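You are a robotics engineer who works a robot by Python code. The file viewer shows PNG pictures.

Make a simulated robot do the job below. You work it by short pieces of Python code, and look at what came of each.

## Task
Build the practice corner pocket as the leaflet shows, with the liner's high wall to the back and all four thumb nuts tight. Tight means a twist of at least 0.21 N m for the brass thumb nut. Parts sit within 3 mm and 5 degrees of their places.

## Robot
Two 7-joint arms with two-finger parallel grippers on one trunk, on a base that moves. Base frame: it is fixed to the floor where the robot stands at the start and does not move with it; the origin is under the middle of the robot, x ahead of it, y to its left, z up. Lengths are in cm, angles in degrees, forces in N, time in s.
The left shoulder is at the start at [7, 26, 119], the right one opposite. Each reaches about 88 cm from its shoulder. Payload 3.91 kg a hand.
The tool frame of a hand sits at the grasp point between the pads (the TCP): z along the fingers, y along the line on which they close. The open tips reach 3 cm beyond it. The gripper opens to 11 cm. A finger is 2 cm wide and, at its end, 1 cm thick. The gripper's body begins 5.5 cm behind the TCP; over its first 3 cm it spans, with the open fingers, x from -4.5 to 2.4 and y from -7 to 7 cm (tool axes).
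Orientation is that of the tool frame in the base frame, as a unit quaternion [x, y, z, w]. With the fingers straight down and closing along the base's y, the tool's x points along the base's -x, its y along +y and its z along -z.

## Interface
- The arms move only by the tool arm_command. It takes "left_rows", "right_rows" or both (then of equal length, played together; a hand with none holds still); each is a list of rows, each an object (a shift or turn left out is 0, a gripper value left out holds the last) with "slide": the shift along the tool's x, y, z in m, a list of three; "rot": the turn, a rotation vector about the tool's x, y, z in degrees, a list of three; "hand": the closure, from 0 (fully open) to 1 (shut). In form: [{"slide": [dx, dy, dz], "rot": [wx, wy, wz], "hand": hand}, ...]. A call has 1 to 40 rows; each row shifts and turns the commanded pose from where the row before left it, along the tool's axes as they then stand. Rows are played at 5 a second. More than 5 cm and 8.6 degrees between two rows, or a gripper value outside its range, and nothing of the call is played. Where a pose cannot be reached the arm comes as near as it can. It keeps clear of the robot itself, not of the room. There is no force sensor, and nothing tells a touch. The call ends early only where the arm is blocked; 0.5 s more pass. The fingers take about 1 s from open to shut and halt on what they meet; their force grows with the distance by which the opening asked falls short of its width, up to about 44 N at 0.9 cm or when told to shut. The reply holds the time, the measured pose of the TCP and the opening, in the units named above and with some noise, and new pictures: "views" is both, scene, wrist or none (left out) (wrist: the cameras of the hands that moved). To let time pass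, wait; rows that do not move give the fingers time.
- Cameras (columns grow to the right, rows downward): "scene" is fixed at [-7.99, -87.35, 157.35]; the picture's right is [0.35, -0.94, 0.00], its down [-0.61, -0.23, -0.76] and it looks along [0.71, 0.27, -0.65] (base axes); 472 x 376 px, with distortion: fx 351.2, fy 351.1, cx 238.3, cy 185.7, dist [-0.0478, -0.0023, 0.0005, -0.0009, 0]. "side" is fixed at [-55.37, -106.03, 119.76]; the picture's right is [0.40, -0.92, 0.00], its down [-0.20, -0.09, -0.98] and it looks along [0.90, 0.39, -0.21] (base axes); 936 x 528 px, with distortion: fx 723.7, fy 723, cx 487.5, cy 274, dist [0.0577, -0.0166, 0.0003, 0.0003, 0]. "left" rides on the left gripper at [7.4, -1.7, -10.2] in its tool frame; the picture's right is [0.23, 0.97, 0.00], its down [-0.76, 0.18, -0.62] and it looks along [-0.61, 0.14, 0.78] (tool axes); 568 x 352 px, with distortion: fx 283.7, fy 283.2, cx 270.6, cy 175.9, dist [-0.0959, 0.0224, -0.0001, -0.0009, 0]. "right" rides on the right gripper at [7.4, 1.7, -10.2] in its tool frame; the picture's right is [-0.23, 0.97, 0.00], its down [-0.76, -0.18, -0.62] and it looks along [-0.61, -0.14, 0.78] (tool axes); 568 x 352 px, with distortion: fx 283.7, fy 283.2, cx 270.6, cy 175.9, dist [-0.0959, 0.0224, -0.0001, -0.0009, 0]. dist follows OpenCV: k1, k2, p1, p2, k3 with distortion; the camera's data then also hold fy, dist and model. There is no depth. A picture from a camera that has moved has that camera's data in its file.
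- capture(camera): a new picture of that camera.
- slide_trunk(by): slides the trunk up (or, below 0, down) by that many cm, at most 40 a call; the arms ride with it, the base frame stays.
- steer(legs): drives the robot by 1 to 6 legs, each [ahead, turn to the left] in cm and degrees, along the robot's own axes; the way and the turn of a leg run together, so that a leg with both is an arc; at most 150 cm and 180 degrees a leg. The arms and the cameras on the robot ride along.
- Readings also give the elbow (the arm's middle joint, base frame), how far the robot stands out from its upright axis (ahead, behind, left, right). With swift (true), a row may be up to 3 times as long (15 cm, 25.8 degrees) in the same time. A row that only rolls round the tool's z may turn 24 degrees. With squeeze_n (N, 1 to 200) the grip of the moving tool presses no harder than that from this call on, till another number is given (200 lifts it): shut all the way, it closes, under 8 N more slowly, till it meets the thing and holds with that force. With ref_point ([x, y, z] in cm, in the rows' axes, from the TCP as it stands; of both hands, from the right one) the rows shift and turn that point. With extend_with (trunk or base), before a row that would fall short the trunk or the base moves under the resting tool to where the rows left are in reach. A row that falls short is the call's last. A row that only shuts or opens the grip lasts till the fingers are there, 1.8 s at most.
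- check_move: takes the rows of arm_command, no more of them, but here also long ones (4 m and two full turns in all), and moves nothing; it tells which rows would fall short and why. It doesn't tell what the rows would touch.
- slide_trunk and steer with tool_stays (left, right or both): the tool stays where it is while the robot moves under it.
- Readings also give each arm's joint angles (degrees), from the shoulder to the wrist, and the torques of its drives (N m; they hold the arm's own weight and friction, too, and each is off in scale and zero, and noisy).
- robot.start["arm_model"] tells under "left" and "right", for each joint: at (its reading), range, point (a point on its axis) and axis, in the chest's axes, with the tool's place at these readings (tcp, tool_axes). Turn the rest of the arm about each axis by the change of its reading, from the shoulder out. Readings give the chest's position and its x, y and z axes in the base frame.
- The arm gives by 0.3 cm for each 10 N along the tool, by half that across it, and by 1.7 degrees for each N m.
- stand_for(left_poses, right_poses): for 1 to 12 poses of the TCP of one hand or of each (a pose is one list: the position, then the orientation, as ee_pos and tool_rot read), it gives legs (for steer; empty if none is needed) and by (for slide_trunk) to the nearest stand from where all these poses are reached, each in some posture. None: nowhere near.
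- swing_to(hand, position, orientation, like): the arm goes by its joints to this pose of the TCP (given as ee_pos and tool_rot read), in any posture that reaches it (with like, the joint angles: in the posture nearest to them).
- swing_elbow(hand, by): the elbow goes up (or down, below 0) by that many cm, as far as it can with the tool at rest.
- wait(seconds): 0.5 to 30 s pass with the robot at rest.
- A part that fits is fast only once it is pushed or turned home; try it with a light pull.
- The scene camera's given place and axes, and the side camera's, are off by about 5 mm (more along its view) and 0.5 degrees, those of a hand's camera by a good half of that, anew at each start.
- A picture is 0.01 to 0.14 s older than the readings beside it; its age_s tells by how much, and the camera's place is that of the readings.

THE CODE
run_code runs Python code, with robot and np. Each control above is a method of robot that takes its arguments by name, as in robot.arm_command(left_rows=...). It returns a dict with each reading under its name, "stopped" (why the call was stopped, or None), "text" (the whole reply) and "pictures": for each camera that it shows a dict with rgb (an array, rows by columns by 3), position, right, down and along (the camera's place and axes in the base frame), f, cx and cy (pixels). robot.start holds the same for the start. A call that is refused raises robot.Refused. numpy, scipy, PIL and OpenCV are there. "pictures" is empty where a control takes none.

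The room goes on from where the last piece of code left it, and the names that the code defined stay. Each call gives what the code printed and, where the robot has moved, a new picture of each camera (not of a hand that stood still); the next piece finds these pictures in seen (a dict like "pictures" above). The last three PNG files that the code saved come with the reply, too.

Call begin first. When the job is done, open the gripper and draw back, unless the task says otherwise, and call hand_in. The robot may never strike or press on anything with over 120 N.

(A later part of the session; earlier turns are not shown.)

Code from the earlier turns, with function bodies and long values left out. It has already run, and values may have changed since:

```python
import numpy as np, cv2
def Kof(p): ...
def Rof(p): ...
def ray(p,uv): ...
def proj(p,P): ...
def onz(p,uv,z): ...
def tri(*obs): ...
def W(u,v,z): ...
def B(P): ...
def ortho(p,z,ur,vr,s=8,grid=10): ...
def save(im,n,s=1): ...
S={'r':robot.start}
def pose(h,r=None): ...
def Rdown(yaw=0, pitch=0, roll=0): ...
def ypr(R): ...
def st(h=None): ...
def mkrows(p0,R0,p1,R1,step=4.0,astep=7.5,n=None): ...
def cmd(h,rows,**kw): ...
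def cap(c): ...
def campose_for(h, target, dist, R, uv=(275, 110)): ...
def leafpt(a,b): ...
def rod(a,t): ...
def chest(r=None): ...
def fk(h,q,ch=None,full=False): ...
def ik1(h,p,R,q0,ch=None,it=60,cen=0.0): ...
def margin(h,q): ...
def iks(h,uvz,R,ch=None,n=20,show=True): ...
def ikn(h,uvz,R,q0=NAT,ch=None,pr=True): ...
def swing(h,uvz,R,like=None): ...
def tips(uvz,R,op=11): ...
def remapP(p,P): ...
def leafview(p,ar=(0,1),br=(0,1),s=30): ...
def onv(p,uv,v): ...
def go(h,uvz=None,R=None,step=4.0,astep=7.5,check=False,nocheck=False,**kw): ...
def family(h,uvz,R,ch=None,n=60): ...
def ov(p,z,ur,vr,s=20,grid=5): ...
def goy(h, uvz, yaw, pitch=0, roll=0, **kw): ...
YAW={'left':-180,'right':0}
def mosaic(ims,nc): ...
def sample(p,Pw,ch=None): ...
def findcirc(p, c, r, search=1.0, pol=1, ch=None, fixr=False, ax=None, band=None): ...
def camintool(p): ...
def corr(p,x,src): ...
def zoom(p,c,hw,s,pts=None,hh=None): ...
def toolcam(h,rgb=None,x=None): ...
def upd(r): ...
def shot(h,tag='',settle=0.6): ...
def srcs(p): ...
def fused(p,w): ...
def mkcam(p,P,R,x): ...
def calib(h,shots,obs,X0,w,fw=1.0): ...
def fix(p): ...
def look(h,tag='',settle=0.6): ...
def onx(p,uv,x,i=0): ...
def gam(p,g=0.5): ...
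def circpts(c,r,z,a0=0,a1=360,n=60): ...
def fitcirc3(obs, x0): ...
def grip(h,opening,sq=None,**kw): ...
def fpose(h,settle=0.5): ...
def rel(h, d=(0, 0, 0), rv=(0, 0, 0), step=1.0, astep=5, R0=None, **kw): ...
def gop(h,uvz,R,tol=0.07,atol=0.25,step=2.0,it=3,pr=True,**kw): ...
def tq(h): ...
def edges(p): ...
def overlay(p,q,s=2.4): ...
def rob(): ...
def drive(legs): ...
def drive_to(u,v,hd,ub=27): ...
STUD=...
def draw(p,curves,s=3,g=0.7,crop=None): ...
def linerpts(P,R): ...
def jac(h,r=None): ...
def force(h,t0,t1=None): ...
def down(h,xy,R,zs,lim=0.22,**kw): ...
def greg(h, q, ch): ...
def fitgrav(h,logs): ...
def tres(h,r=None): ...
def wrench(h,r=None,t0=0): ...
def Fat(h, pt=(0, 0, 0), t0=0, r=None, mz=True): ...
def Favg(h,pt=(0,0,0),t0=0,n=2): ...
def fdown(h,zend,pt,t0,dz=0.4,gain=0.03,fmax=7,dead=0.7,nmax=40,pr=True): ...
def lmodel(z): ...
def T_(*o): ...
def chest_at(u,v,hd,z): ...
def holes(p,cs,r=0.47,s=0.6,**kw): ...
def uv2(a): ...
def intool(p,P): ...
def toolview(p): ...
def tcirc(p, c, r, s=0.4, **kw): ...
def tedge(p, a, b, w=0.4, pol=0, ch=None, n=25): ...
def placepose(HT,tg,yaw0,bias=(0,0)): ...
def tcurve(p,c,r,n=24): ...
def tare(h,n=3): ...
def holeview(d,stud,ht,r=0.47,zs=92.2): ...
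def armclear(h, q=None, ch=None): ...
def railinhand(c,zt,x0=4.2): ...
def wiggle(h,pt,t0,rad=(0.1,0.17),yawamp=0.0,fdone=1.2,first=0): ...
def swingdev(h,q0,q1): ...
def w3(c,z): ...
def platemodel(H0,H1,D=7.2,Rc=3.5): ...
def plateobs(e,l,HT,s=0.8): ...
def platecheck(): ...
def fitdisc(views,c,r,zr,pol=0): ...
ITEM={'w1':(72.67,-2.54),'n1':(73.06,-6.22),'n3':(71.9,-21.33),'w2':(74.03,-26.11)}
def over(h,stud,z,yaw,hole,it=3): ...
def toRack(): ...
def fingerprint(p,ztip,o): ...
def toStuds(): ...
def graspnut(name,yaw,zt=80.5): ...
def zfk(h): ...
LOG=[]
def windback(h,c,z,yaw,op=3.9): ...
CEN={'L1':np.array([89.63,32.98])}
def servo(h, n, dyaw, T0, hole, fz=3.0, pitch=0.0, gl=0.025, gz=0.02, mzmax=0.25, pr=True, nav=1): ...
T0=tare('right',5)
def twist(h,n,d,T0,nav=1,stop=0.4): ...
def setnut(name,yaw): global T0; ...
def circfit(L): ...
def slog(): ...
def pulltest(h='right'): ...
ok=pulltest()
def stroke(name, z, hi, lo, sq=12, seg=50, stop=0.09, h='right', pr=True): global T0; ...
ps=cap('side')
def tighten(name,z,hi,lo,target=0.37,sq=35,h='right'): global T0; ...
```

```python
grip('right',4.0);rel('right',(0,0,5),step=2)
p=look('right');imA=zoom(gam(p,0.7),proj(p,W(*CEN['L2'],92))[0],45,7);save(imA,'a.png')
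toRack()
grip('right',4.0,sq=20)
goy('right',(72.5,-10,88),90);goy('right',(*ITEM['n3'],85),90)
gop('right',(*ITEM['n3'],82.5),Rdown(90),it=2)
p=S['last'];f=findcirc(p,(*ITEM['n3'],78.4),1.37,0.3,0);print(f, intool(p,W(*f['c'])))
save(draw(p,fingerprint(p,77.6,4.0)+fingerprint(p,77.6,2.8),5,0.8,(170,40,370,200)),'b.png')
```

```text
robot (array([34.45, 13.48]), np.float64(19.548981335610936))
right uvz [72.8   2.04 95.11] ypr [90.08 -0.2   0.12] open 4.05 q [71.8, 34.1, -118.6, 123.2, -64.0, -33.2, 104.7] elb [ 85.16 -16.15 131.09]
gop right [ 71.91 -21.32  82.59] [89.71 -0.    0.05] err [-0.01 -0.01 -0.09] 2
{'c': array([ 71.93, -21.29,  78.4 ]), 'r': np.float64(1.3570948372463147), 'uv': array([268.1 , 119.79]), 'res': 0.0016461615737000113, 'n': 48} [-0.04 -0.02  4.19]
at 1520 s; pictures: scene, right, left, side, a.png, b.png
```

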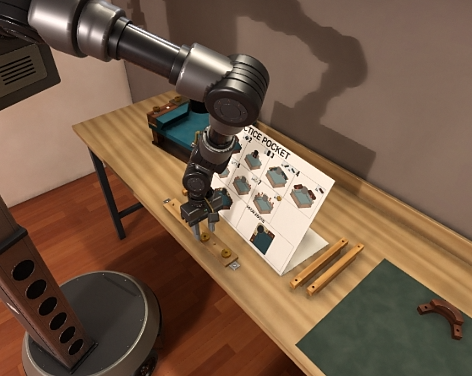

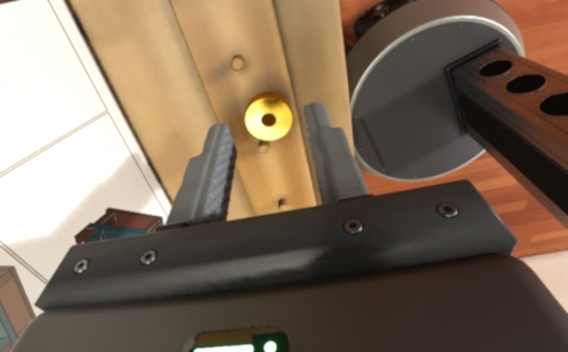

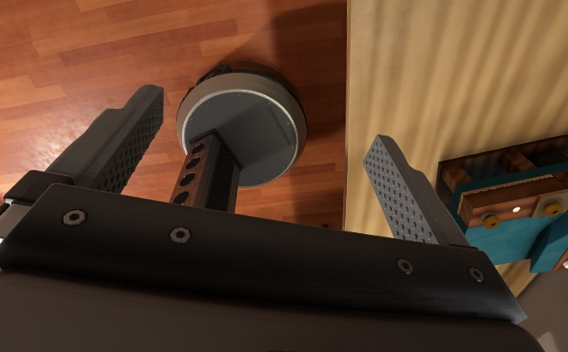

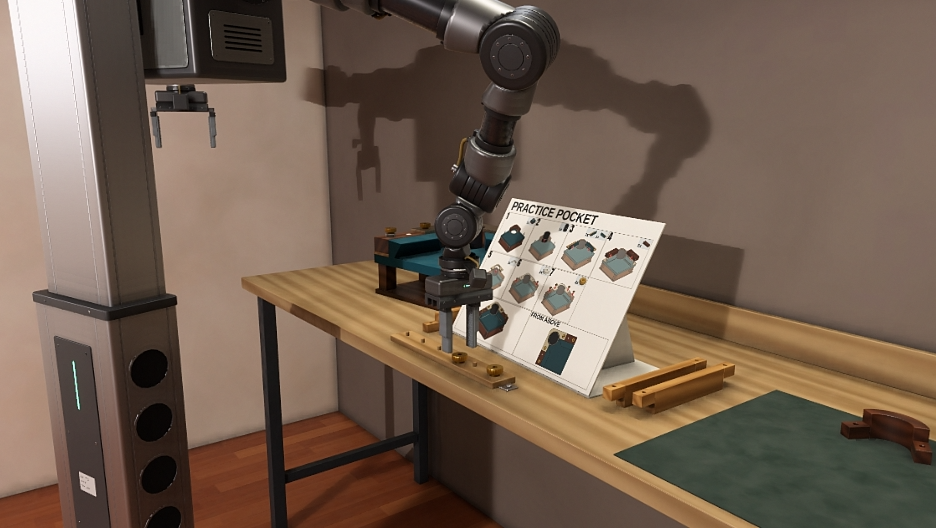

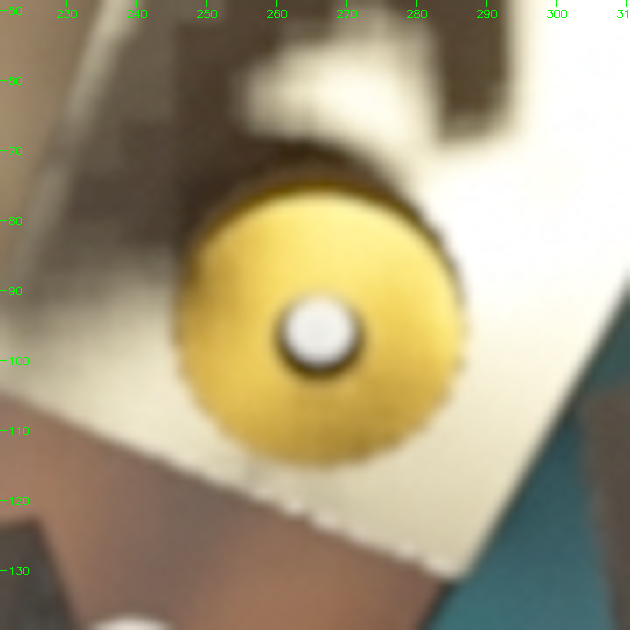

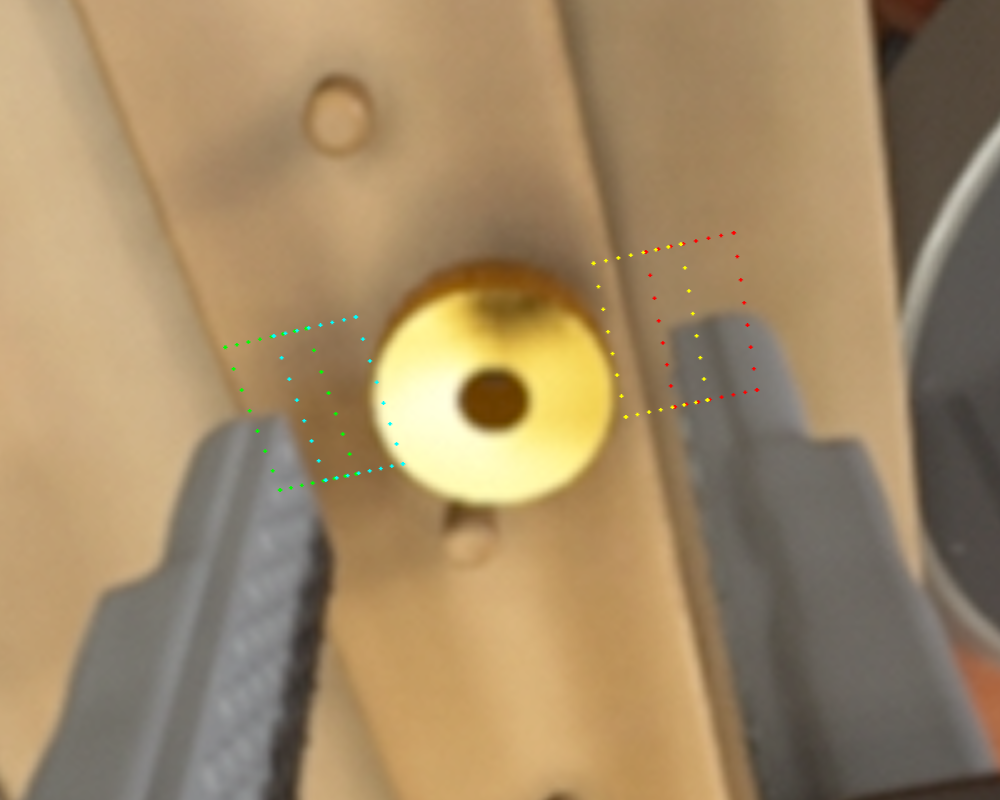

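```python
p,f,g=graspnut('n3',90)
HOLE=(f['t']+g['t'])/2;print(HOLE)
save(zoom(gam(p,0.7),(270,135),70,7,hh=55),'a.png')
assert 2.4<S['r']['right_opening']<2.9
toStuds()
goy('right',(110,22,100.5),90);goy('right',(*STUD['B2'],100.5),100);st('right');print(armclear('right'));p2=look('right')
print(findcirc(p2,(*STUD['B2'],92.1),0.3,0.15,0))
save(draw(p2,[circpts(STUD['B2'],0.3,92.1,n=10),circpts(STUD['B2'],0.47,90.9,n=12)],8,0.7,(220,60,320,160)),'b.png')
```

```text
[ 71.67 -21.37  80.77] [89.67 -0.04  0.16] F [ 0.01 -0.04 -0.99  0.04]
[ 71.69 -21.38  80.52] [89.67 -0.04  0.16] F [-0.25 -0.09 -0.03 -0.01]
end
[-0.29 -0.19  1.01  0.01] 2.7
[ 71.7  -21.34  80.57]
[-0.08 -0.23  1.39 -0.01]
[-0.14 -0.14  2.46  0.05]
[-0.05 -0.03  2.17] 1.3436222737246117 [-0.04 -0.02  2.17] 0.4050064279757331 2.7
[-0.04 -0.02  2.17]
robot (array([55.64, 20.93]), np.float64(19.363421092296))
right uvz [ 95.37  22.46 100.33] ypr [119.49  -0.08   0.08] open 2.7 q [80.1, 14.8, -113.0, 115.0, -70.6, -19.2, 88.6] elb [107.44   4.55 134.45]
  off by 0.53 cm 0.3 deg 
right uvz [116.25  22.7  100.45] ypr [100.2   -0.12   0.23] open 2.7 q [82.7, 16.9, -111.7, 72.5, -65.4, 0.5, 66.3] elb [108.27   2.96 136.84]
(31.6, 7.2)
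{'c': array([115.91,  22.98,  92.1 ]), 'r': np.float64(0.27006843952908305), 'uv': array([270.51,  94.09]), 'res': 0.014636205232987531, 'n': 48}
at 1541 s; pictures: scene, right, left, side, a.png, b.png
```

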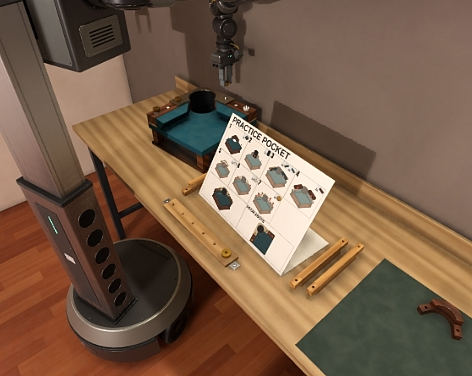

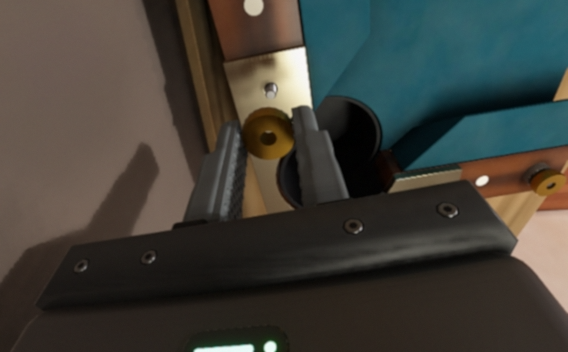

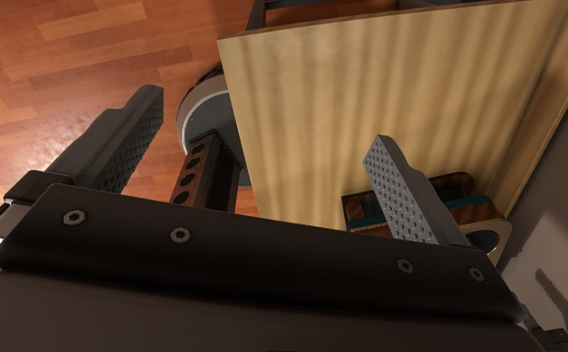

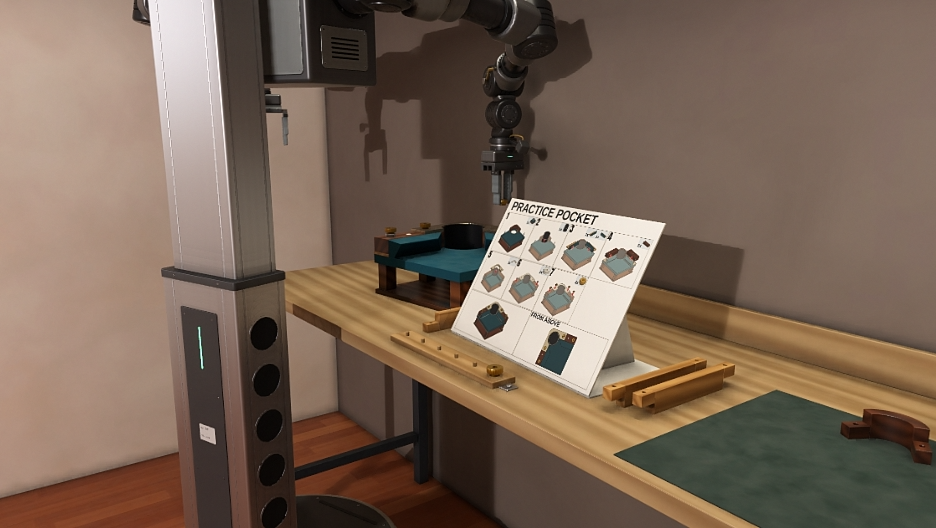

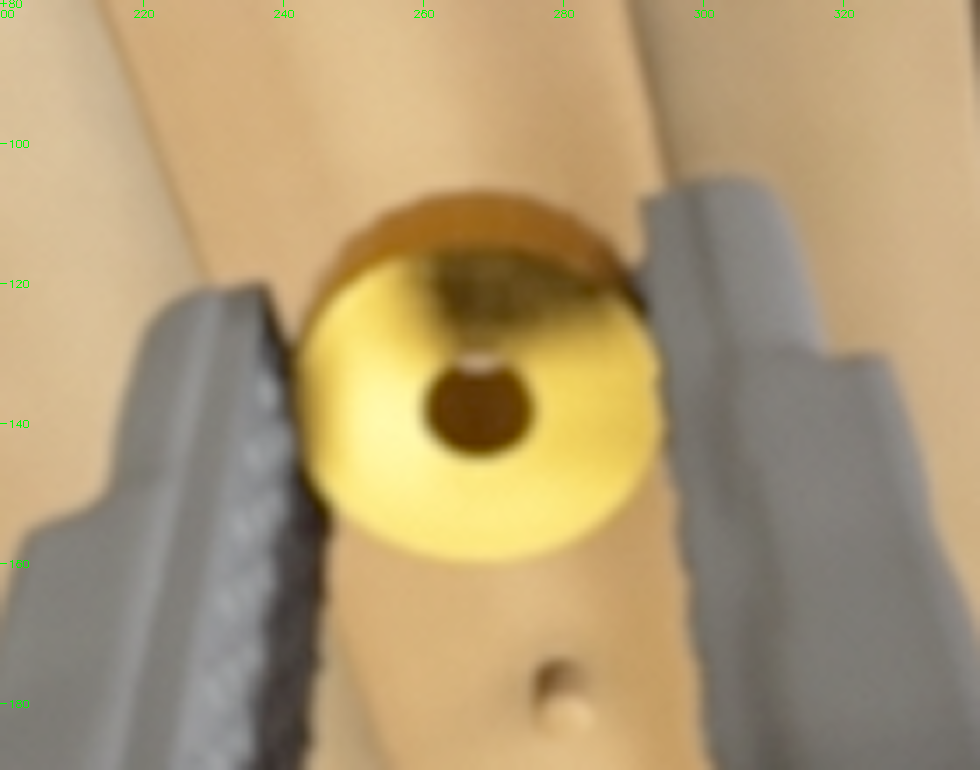

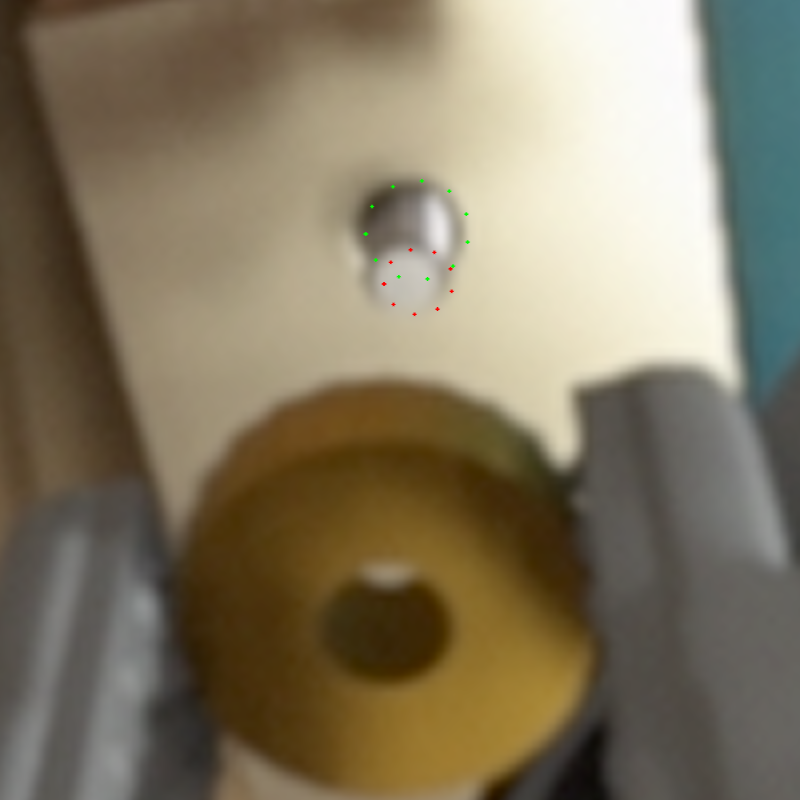

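```python
HOLE[0]+=0.07;STUD['B2']=np.array([115.87,23.01])
ok=setnut('B2',100);print(ok)
if ok:
    LOG.clear();print(servo('right',7,-15,T0,HOLE,fz=3,pitch=0.125,mzmax=0.12));print(pulltest())
p=look('right');save(zoom(gam(p,0.7),(270,125),70,7,hh=55),'a.png')
```

```text
gop right [115.85  23.05  96.09] [100.03   0.14  -0.04] err [-0.01 -0.02  0.01] 4
[115.89  23.01  96.06] [100.04   0.09  -0.07] F [-0.08  0.09 -0.03  0.01]
[115.94  23.    95.89] [100.04   0.09  -0.07] F [ 0.12  0.06 -0.    0.01]
[115.98  23.04  95.67] [100.04   0.09  -0.07] F [ 0.14  0.1  -0.51  0.  ]
[115.97  23.04  95.55] [100.04   0.09  -0.07] F [ 0.22  0.08 -0.74  0.01]
[115.91  23.16  95.52] [100.04   0.09  -0.07] F [ 0.1   0.12 -0.39 -0.02]
[115.91  23.11  95.34] [100.04   0.09  -0.07] F [-0.04  0.15 -0.54 -0.03]
[115.89  23.14  95.15] [100.04   0.09  -0.07] F [ 0.1   0.07 -0.83 -0.03]
[115.96  23.08  94.96] [100.04   0.09  -0.07] F [-0.75 -0.32 -0.78  0.  ]
[115.94  23.07  94.89] [100.04   0.32   0.05] F [-2.28  0.53  0.46  0.01]
[115.93  23.02  94.85] [100.04   0.25  -0.04] F [-0.33  0.88  4.62  0.02]
contact 94.84715460163193 expected 94.83769505499198
True
85 [115.98  23.04  94.79] [85.1  0.3 -0. ] F [ 1.04  1.71  3.2  -0.02] j7 76
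70 [115.94  23.04  94.83] [70.3  0.4 -0. ] F [ 4.45  1.08  2.65 -0.01] j7 89
55 [116.03  23.08  94.84] [55.   0.1 -0. ] F [ 1.66 -0.84  3.18 -0.01] j7 102
40 [116.    23.07  94.78] [39.9 -0.  -0.1] F [ 1.77 -1.31  3.1   0.02] j7 116
25 [115.94  23.08  94.81] [25.3 -0.   0. ] F [-0.63 -1.54  5.09  0.03] j7 129
10 [115.99  23.01  94.75] [10.5 -0.1 -0. ] F [-1.93 -0.42  3.78 -0.02] j7 142
-5 [116.    23.06  94.81] [-4.9 -0.1 -0.1] F [0.85 0.   3.58 0.01] j7 155
done
pull [115.99  23.08  94.81] [ 0.35 -0.2   0.47 -0.03]
pull [116.02  23.03  94.8 ] [-0.58 -0.42 -2.27 -0.01]
pull [115.94  23.09  94.75] [-1.21 -0.21 -4.79 -0.01]
True
at 1573 s; pictures: scene, right, side, a.png
```

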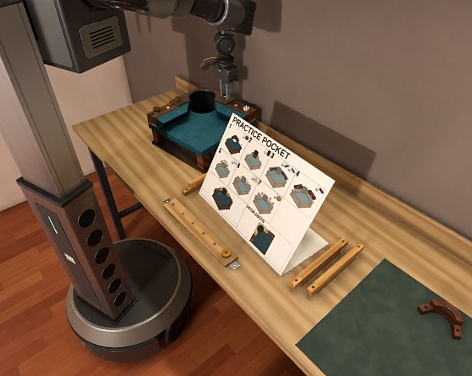

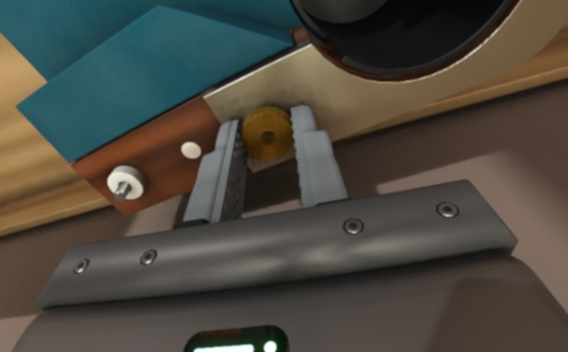

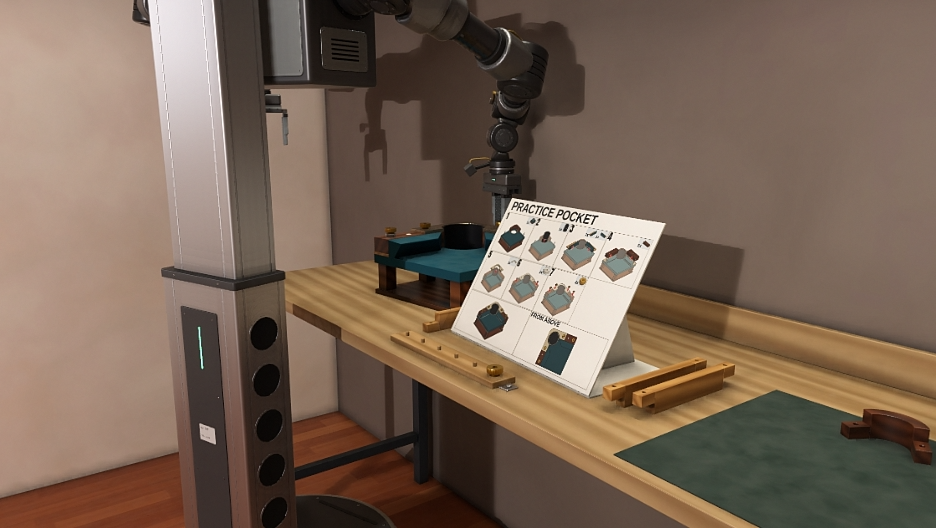

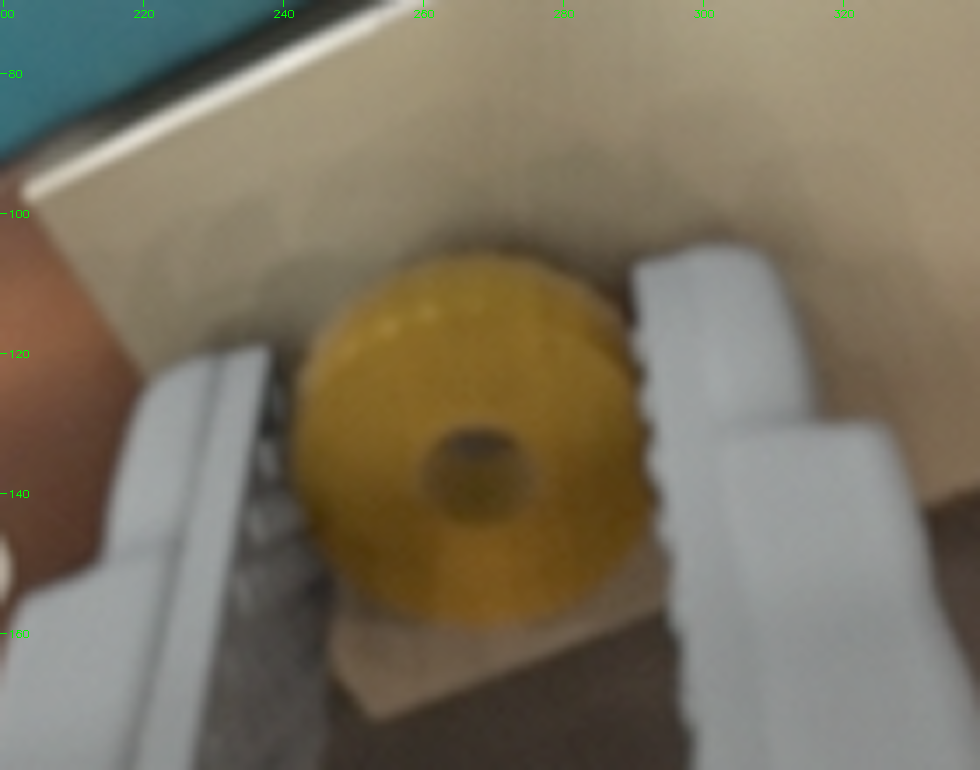

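```python
CEN['B2']=np.array([115.95,23.03])
hit=stroke('B2',94.65,107,-5,sq=14,seg=60,stop=0.11);tot=105+112
for k in range(13):
    if hit: break
    hit=stroke('B2',max(94.42,94.62-0.03*k),85,-5,sq=14,seg=45,stop=0.11);tot+=85-YAW['right']
print(tot,hit)
p=look('right');save(zoom(gam(p,0.7),(270,125),70,7,hh=55),'a.png')
```

```text
gop right [115.94  23.08  94.67] [107.11  -0.04   0.16] err [ 0.01 -0.05 -0.02] 3
B2 to -5 z 94.55 -0.05/2.55/1,0 0.05/2.55/3,-4
gop right [115.94  22.99  94.6 ] [85.01 -0.09  0.61] err [0.01 0.04 0.02] 3
B2 to -5 z 94.54 0.01/2.55/2,-1 -0.03/2.55/4,2
gop right [115.92  23.07  94.57] [84.83 -0.13 -0.2 ] err [ 0.03 -0.04  0.02] 3
B2 to -5 z 94.46 -0.05/2.54/1,-2 0.05/2.54/2,-6
gop right [115.92  22.98  94.56] [85.11  0.01 -0.14] err [0.03 0.05 0.  ] 0
B2 to -5 z 94.54 -0.04/2.55/2,-2 -0.01/2.55/1,-2
gop right [115.82  23.01  94.41] [85.36  0.17  0.29] err [0.13 0.02 0.12] 3
B2 to -5 z 94.33 -0.02/2.55/3,1 -0.03/2.55/0,-2
gop right [115.96  22.98  94.49] [84.79 -0.23 -0.06] err [-0.01  0.05  0.01] 3
B2 to -5 z 94.37 -0.05/2.54/1,-3 -0.01/2.54/1,-4
gop right [115.85  22.95  94.52] [84.83 -0.13 -0.18] err [ 0.1   0.08 -0.05] 3
B2 to -5 z 94.41 -0.02/2.54/2,-2 0.01/2.54/3,-3
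gop right [115.99  23.    94.58] [84.89 -0.14  0.  ] err [-0.04  0.03 -0.14] 3
B2 to -5 z 94.60 -0.06/2.56/4,2 0.02/2.56/4,2
gop right [115.92  23.01  94.44] [84.85  0.08  0.07] err [ 0.03  0.02 -0.02] 3
B2 to -5 z 94.40 0.01/2.53/2,-5 -0.06/2.53/2,-8
gop right [115.93  23.02  94.4 ] [85.19 -0.09  0.19] err [0.02 0.01 0.02] 3
B2 to -5 z 94.37 0.09/2.55/3,1 0.08/2.55/4,-1
gop right [115.95  23.    94.4 ] [85.09  0.13  0.12] err [-0.    0.03  0.02] 0
B2 to -5 z 94.35 -0.04/2.56/2,0 0.05/2.56/3,-3
gop right [115.98  22.92  94.45] [85.14 -0.34  0.08] err [-0.03  0.11 -0.03] 3
B2 to -5 z 94.27 0.07/2.54/2,-3 0.08/2.54/2,-4
gop right [115.97  23.03  94.42] [84.92  0.08  0.11] err [-0.02 -0.   -0.  ] 3
B2 to -5 z 94.44 0.02/2.56/2,-2 -0.10/2.56/2,-3
gop right [115.97  22.98  94.53] [84.87 -0.01  0.02] err [-0.02  0.05 -0.11] 3
B2 to -5 z 94.39 0.05/2.55/0,-7 0.05/2.55/4,-3
1387.0 False
at 1725 s; pictures: scene, right, side, a.png
```

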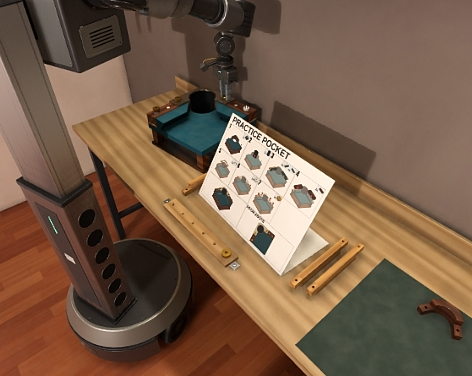

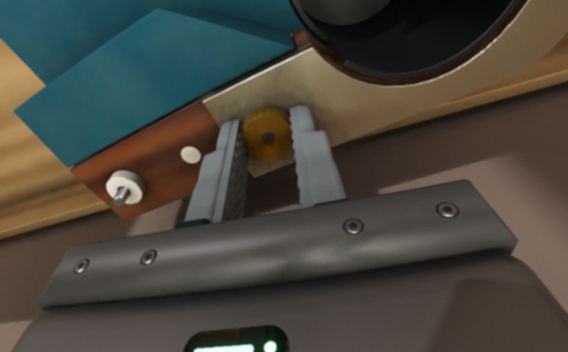

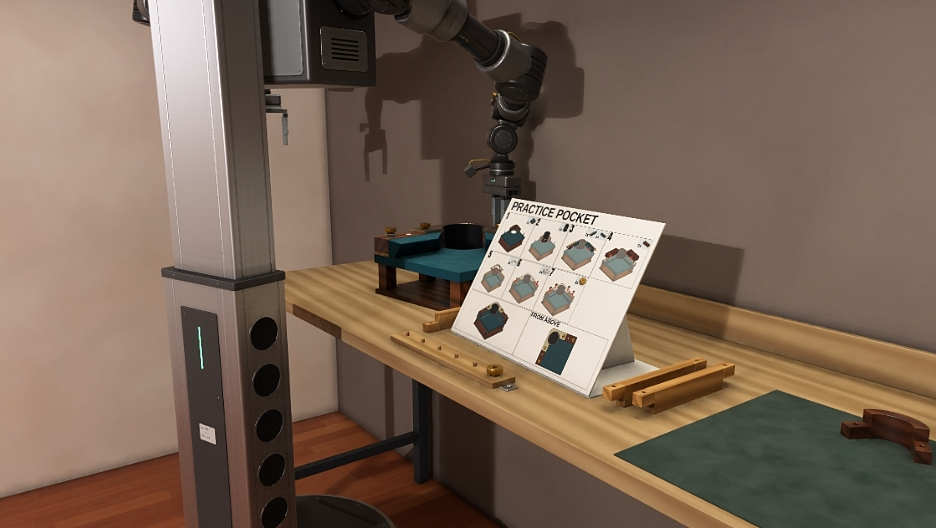

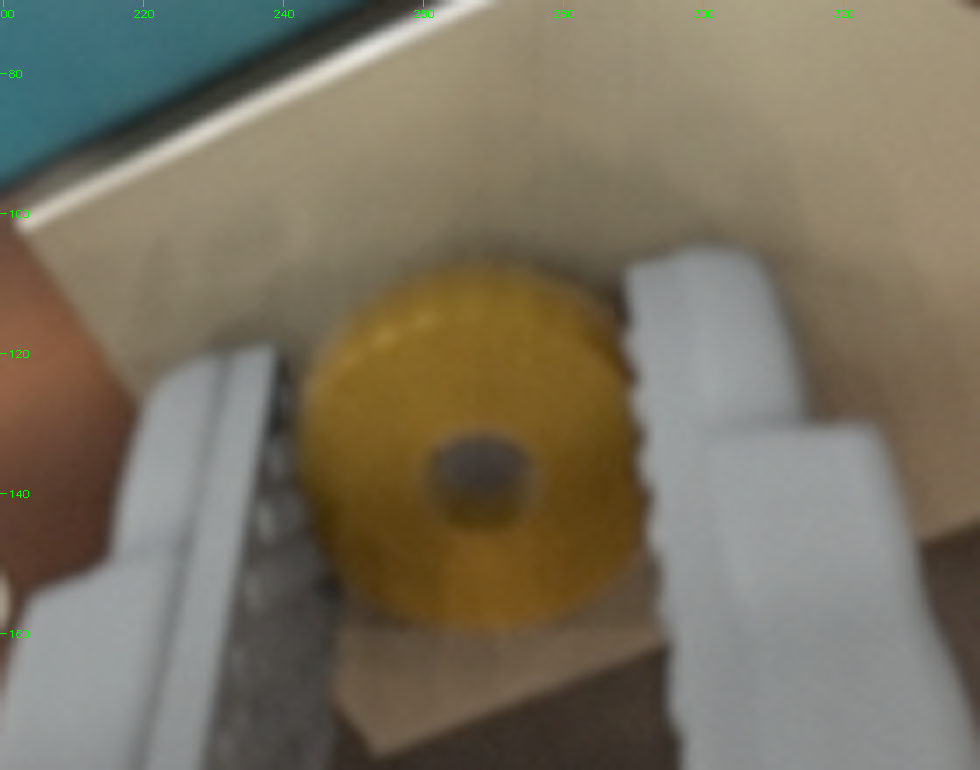

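```python
for k in range(4):
    r=tighten('B2',94.42,85,-5);print(r)
    if r!='more': break
```

```text
gop right [116.03  23.    94.46] [84.92  0.08  0.17] err [-0.08  0.03 -0.04] 3
[-1.84  0.39 -0.11 -0.02] 2.51
73 [115.85  22.93  94.38] [-0.68 -0.15  0.17  0.09] 2.51
61 [115.86  22.97  94.41] [-1.1   1.25 -0.17  0.08] 2.51
49 [115.88  23.    94.35] [-1.14  2.65 -0.18  0.06] 2.51
37 [115.9   23.    94.38] [-2.8   2.04 -0.32  0.11] 2.51
25 [115.87  22.94  94.4 ] [-0.78  3.28  0.04  0.13] 2.51
17 [115.86  22.93  94.39] [-3.16  2.34  0.09  0.13] 2.51
9 [115.81  22.96  94.37] [-1.04  1.21  0.08  0.17] 2.51
1 [115.85  22.99  94.41] [-0.85 -0.37 -2.05  0.12] 2.51
-5 [115.84  23.    94.43] [-0.72 -0.35 -1.96  0.26] 2.51
more
gop right [115.94  22.96  94.43] [85.   -0.02 -0.05] err [ 0.01  0.07 -0.01] 1
[-0.81 -0.33 -2.63 -0.04] 2.5
73 [115.88  22.95  94.41] [-2.2   0.53 -0.53  0.28] 2.5
65 [115.85  22.96  94.4 ] [-2.56  0.48 -0.29  0.32] 2.5
61 [115.89  22.95  94.42] [-2.95  0.78 -0.79  0.29] 2.5
57 [115.86  22.97  94.4 ] [-3.09  0.57  0.02  0.34] 2.5
53 [115.89  22.96  94.43] [-0.37 -0.96  2.23  0.33] 2.5
49 [115.85  22.96  94.4 ] [-1.61 -1.66  3.35  0.31] 2.52
45 [115.84  22.99  94.4 ] [-1.71 -1.49  0.94  0.35] 2.52
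41 [115.84  22.9   94.41] [-2.13  0.01  0.23  0.39] 2.52
37 [115.81  22.94  94.41] [-3.27 -0.69  0.07  0.37] 2.52
33 [115.83  22.98  94.42] [-3.21 -0.11  0.97  0.43] 2.52
tight
at 1759 s; pictures: scene, right, side
```

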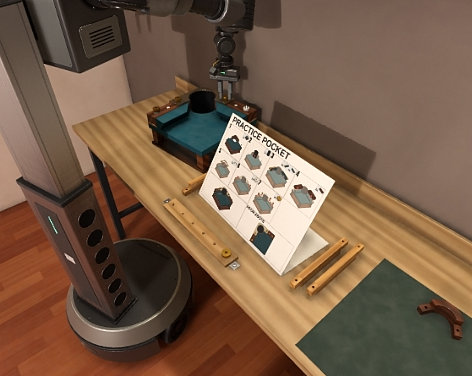

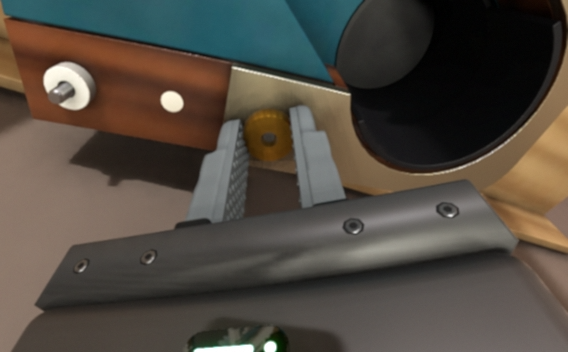

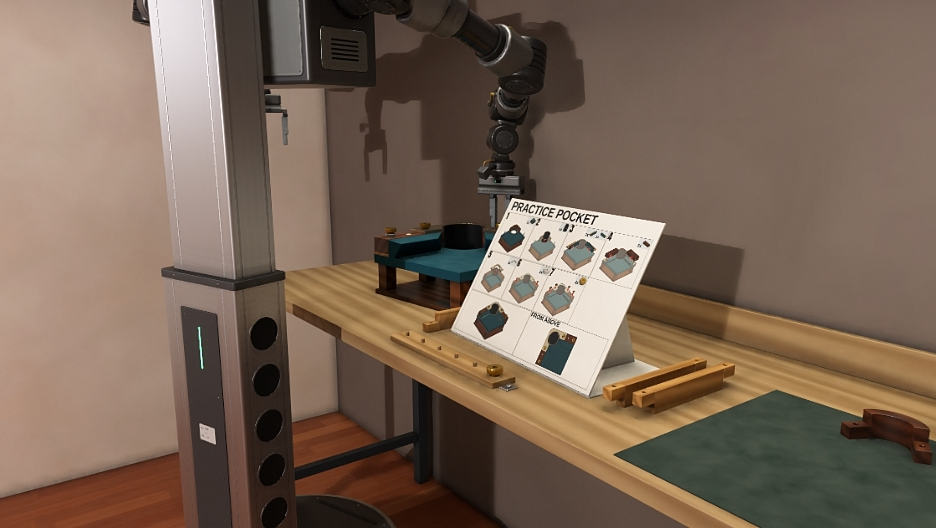

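```python
grip('right',4.0);rel('right',(0,0,5),step=2)
p=look('right');imA=zoom(gam(p,0.7),proj(p,W(*CEN['B2'],92))[0],45,7);save(imA,'a.png')
goy('right',(108,22,101),60)
toRack()
grip('right',4.0,sq=20)
goy('right',(72.5,-10,88),90);goy('right',(*ITEM['n4'],85),90)
gop('right',(*ITEM['n4'],82.5),Rdown(90),it=2)
p=S['last'];f=findcirc(p,(*ITEM['n4'],78.4),1.37,0.3,0);print(f, intool(p,W(*f['c'])));print(armclear('right'))
save(draw(p,fingerprint(p,77.6,4.0)+fingerprint(p,77.6,2.8),5,0.8,(170,40,370,200)),'b.png')
```

```text
robot (array([34.18, 13.44]), np.float64(19.218371734437028))
right uvz [73.29  1.74 95.22] ypr [90.08  0.04 -0.16] open 4.01 q [72.2, 34.7, -118.3, 122.4, -63.5, -32.6, 102.7] elb [ 84.86 -16.87 131.3 ]
gop right [ 73.01 -30.05  82.56] [90.   -0.08  0.06] err [-0.09 -0.   -0.06] 2
{'c': array([ 72.93, -30.01,  78.4 ]), 'r': np.float64(1.3573651283464305), 'uv': array([269.72, 119.85]), 'res': 0.008865010154905262, 'n': 48} [-0.05  0.08  4.16]
(23.1, 49.0)
at 1776 s; pictures: scene, right, left, side, a.png, b.png
```

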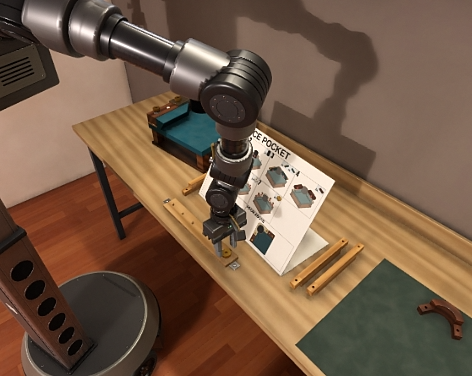

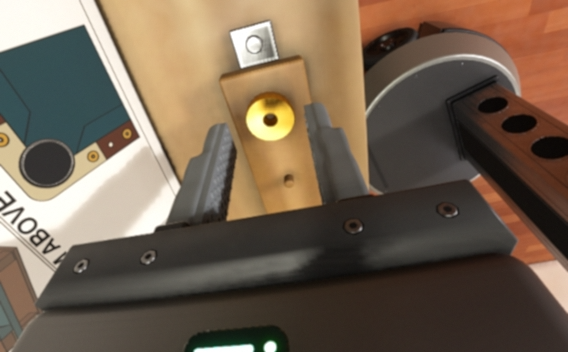

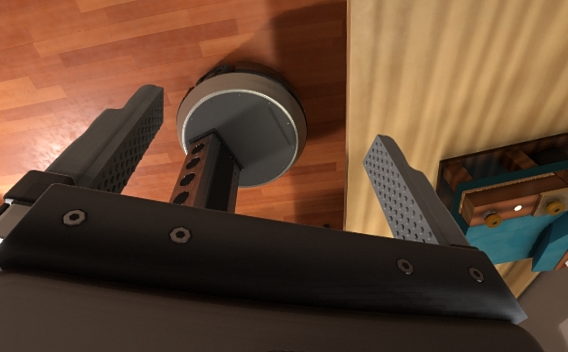

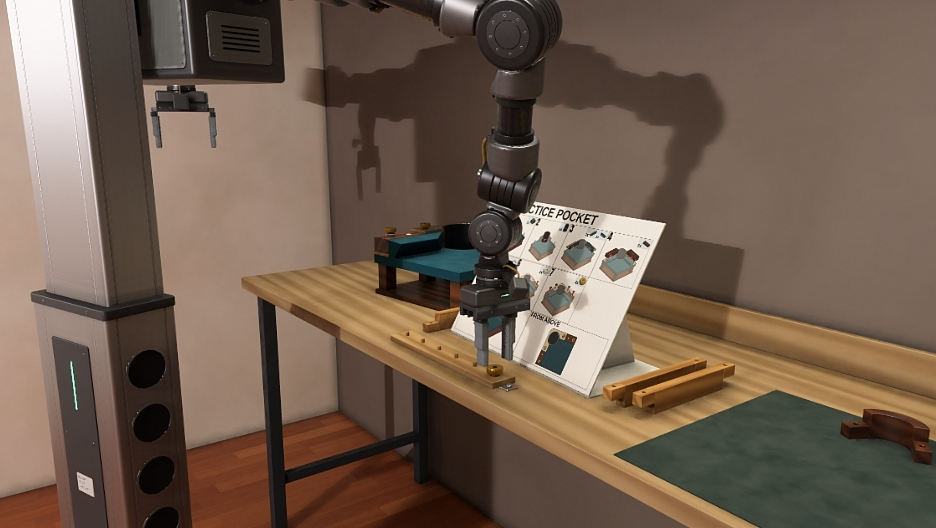

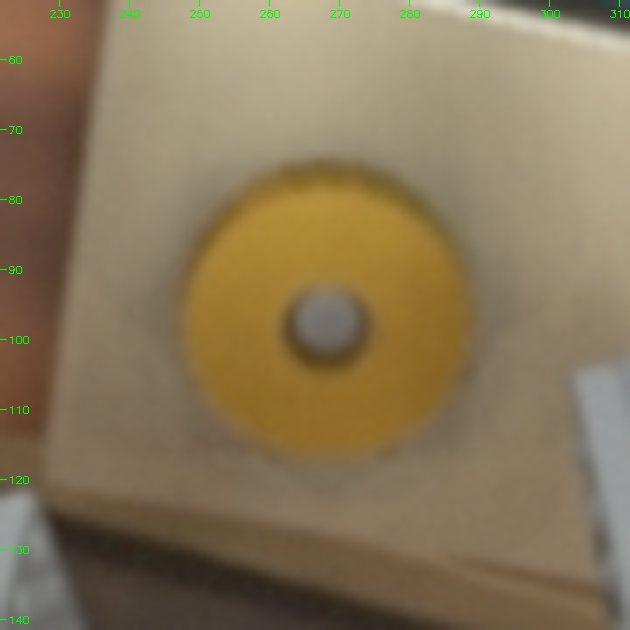

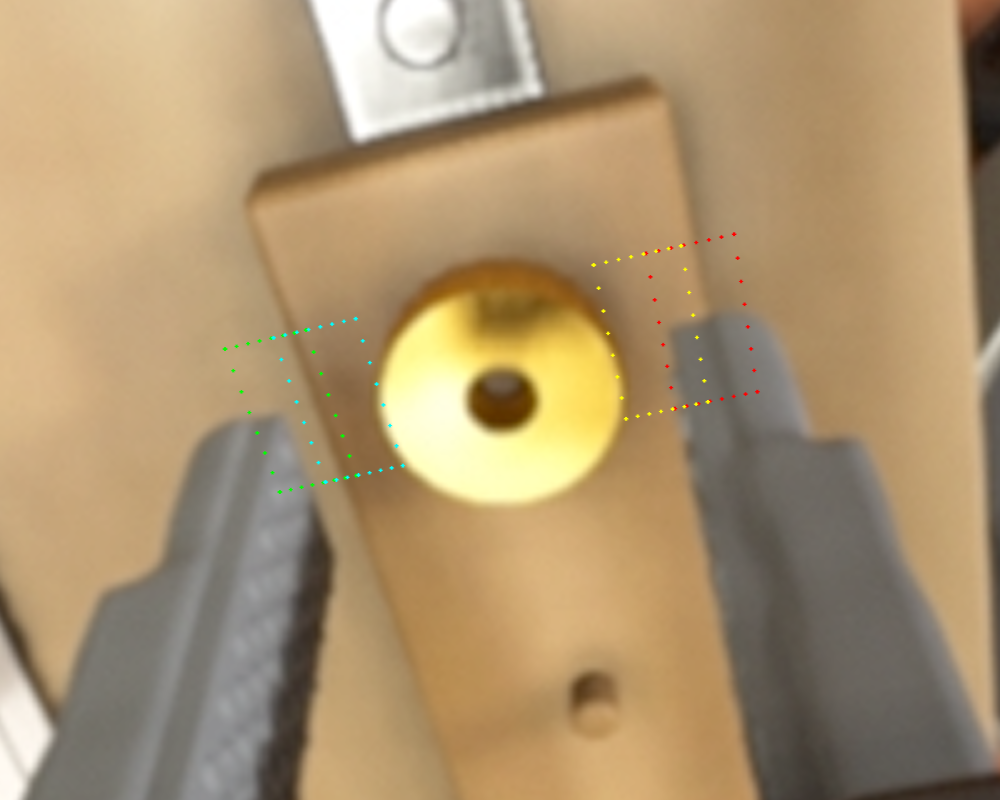

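```python
p,f,g=graspnut('n4',90)
HOLE=(f['t']+g['t'])/2;print(HOLE)
save(zoom(gam(p,0.7),(270,125),70,7,hh=60),'a.png')
ps=cap('side'); save(zoom(gam(ps,0.8),(495,355),35,12,hh=30),'c.png')
```

```text
[ 72.93 -30.04  80.78] [90.02 -0.1   0.06] F [ 0.04  0.17 -0.64  0.02]
[ 72.9  -30.1   80.62] [90.02 -0.1   0.06] F [-0.06  0.19 -1.33 -0.01]
[ 72.94 -30.09  80.56] [90.02 -0.1   0.06] F [-0.    0.07 -0.38  0.01]
end
[-0.05 -0.15  1.38 -0.  ] 2.71
[ 72.91 -30.14  80.55]
[0.01 0.06 1.5  0.05]
[-0.07 -0.14 -0.36  0.03]
[-0.08 -0.04  2.15] 1.347117920888439 [-0.08 -0.02  2.15] 0.40465510202590815 2.71
[-0.08 -0.03  2.15]
at 1788 s; pictures: scene, right, side, a.png, c.png
```

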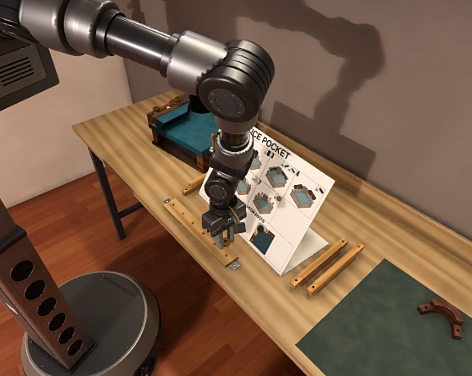

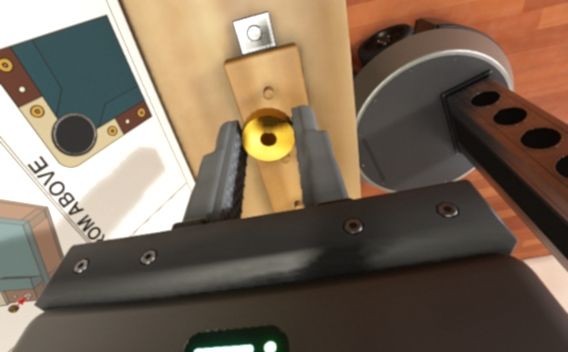

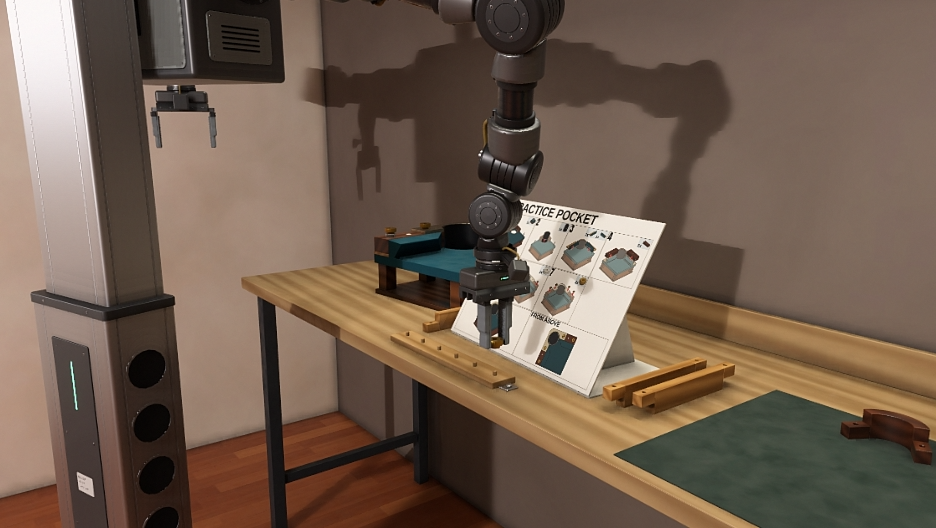

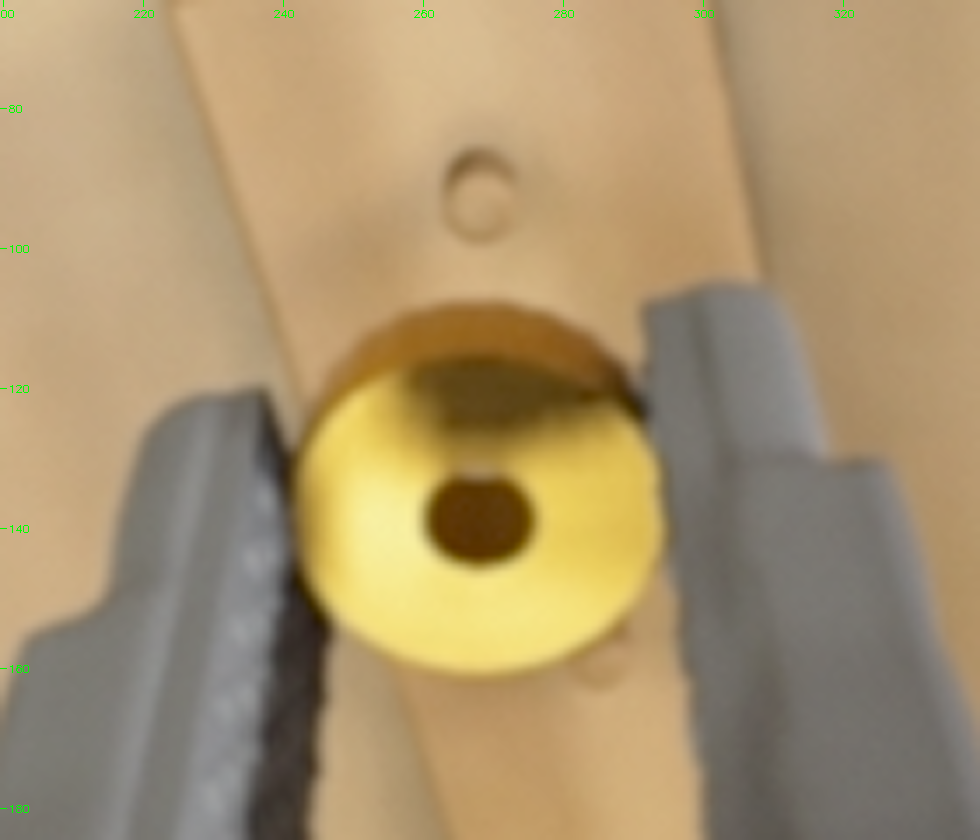

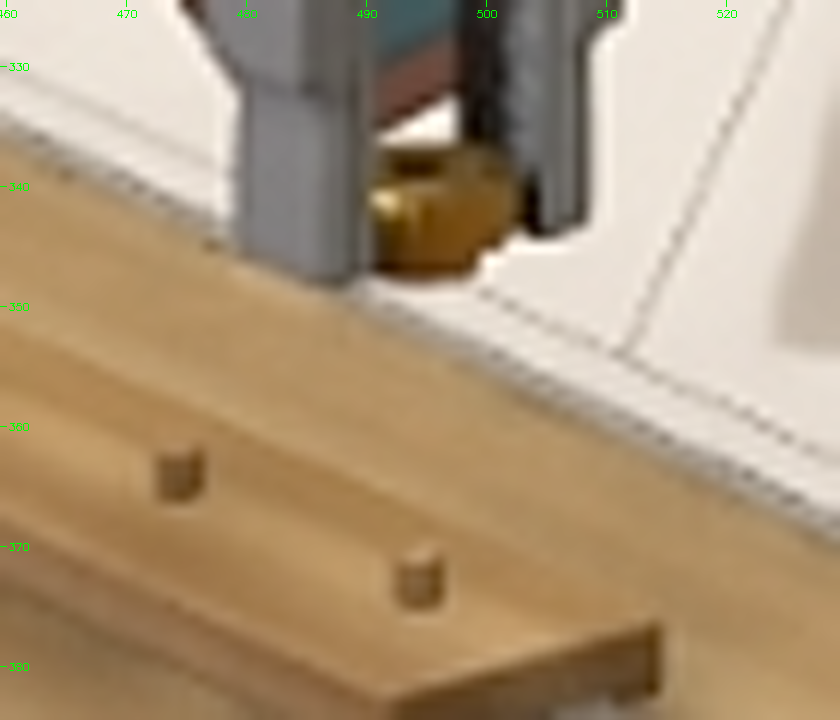

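```python
HOLE[0]+=0.07
toStuds()
goy('right',(108,15,100),50);goy('right',(115,12.15,98),15)
gop('right',(116.5,12.15,97.5),Rdown(15),it=1)
T0=tare('right')
gop('right',(*STUD['B1'],97.0),Rdown(15),it=2);print(Favg('right',(0,0,-7),T0),armclear('right'))
for y in (7,0,-7,7,20,27,33,38):
    d=y-YAW['right'];cmd('right',[{'rot':[0,0,-d]}]);YAW['right']=y;F=Favg('right',(0,0,-7),T0);print(y,F,B(pose('right')[0]),S['r']['right_joint angles'][6],armclear('right'))
    if abs(F[0])>2.5: break
p=look('right');save(gam(p,0.8)['rgb'],'a.png',2)
```

```text
robot (array([55.12, 20.57]), np.float64(18.65312942477883))
right uvz [95.15 21.57 99.65] ypr [119.49   0.     0.49] open 2.71 q [79.9, 14.9, -113.4, 113.8, -69.9, -18.7, 86.7] elb [106.85   2.93 134.77]
gop right [116.57  12.21  97.48] [14.83  0.14  0.1 ] err [-0.07 -0.06  0.02] 1
gop right [117.5   12.22  96.85] [14.91 -0.32 -0.25] err [-0.05 -0.07  0.15] 2
[ 0.16 -0.15  0.07  0.01] (24.5, 5.0)
7 [ 0.35  0.04 -0.16  0.01] [117.37  12.18  96.91] 143.9 (24.5, 4.8)
0 [-0.02  0.02 -0.44  0.  ] [117.51  12.12  96.94] 150.2 (24.5, 4.7)
-7 [ 0.07  0.02 -0.12  0.  ] [117.62  12.11  96.87] 156.1 (24.5, 4.5)
7 [0.07 0.09 0.31 0.05] [117.6   12.17  96.91] 144.3 (24.5, 4.8)
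20 [ 0.18 -0.03 -0.06  0.04] [117.58  12.12  96.92] 132.4 (24.5, 5.0)
27 [0.09 0.08 0.38 0.04] [117.6   12.16  96.89] 125.7 (24.5, 5.1)
33 [ 0.12 -0.01 -0.05  0.05] [117.48  12.18  96.95] 120.4 (24.5, 5.2)
38 [ 0.11 -0.06 -0.14 -0.  ] [117.56  12.01  97.02] 115.6 (24.4, 5.2)
at 1820 s; pictures: scene, right, left, side, a.png
```

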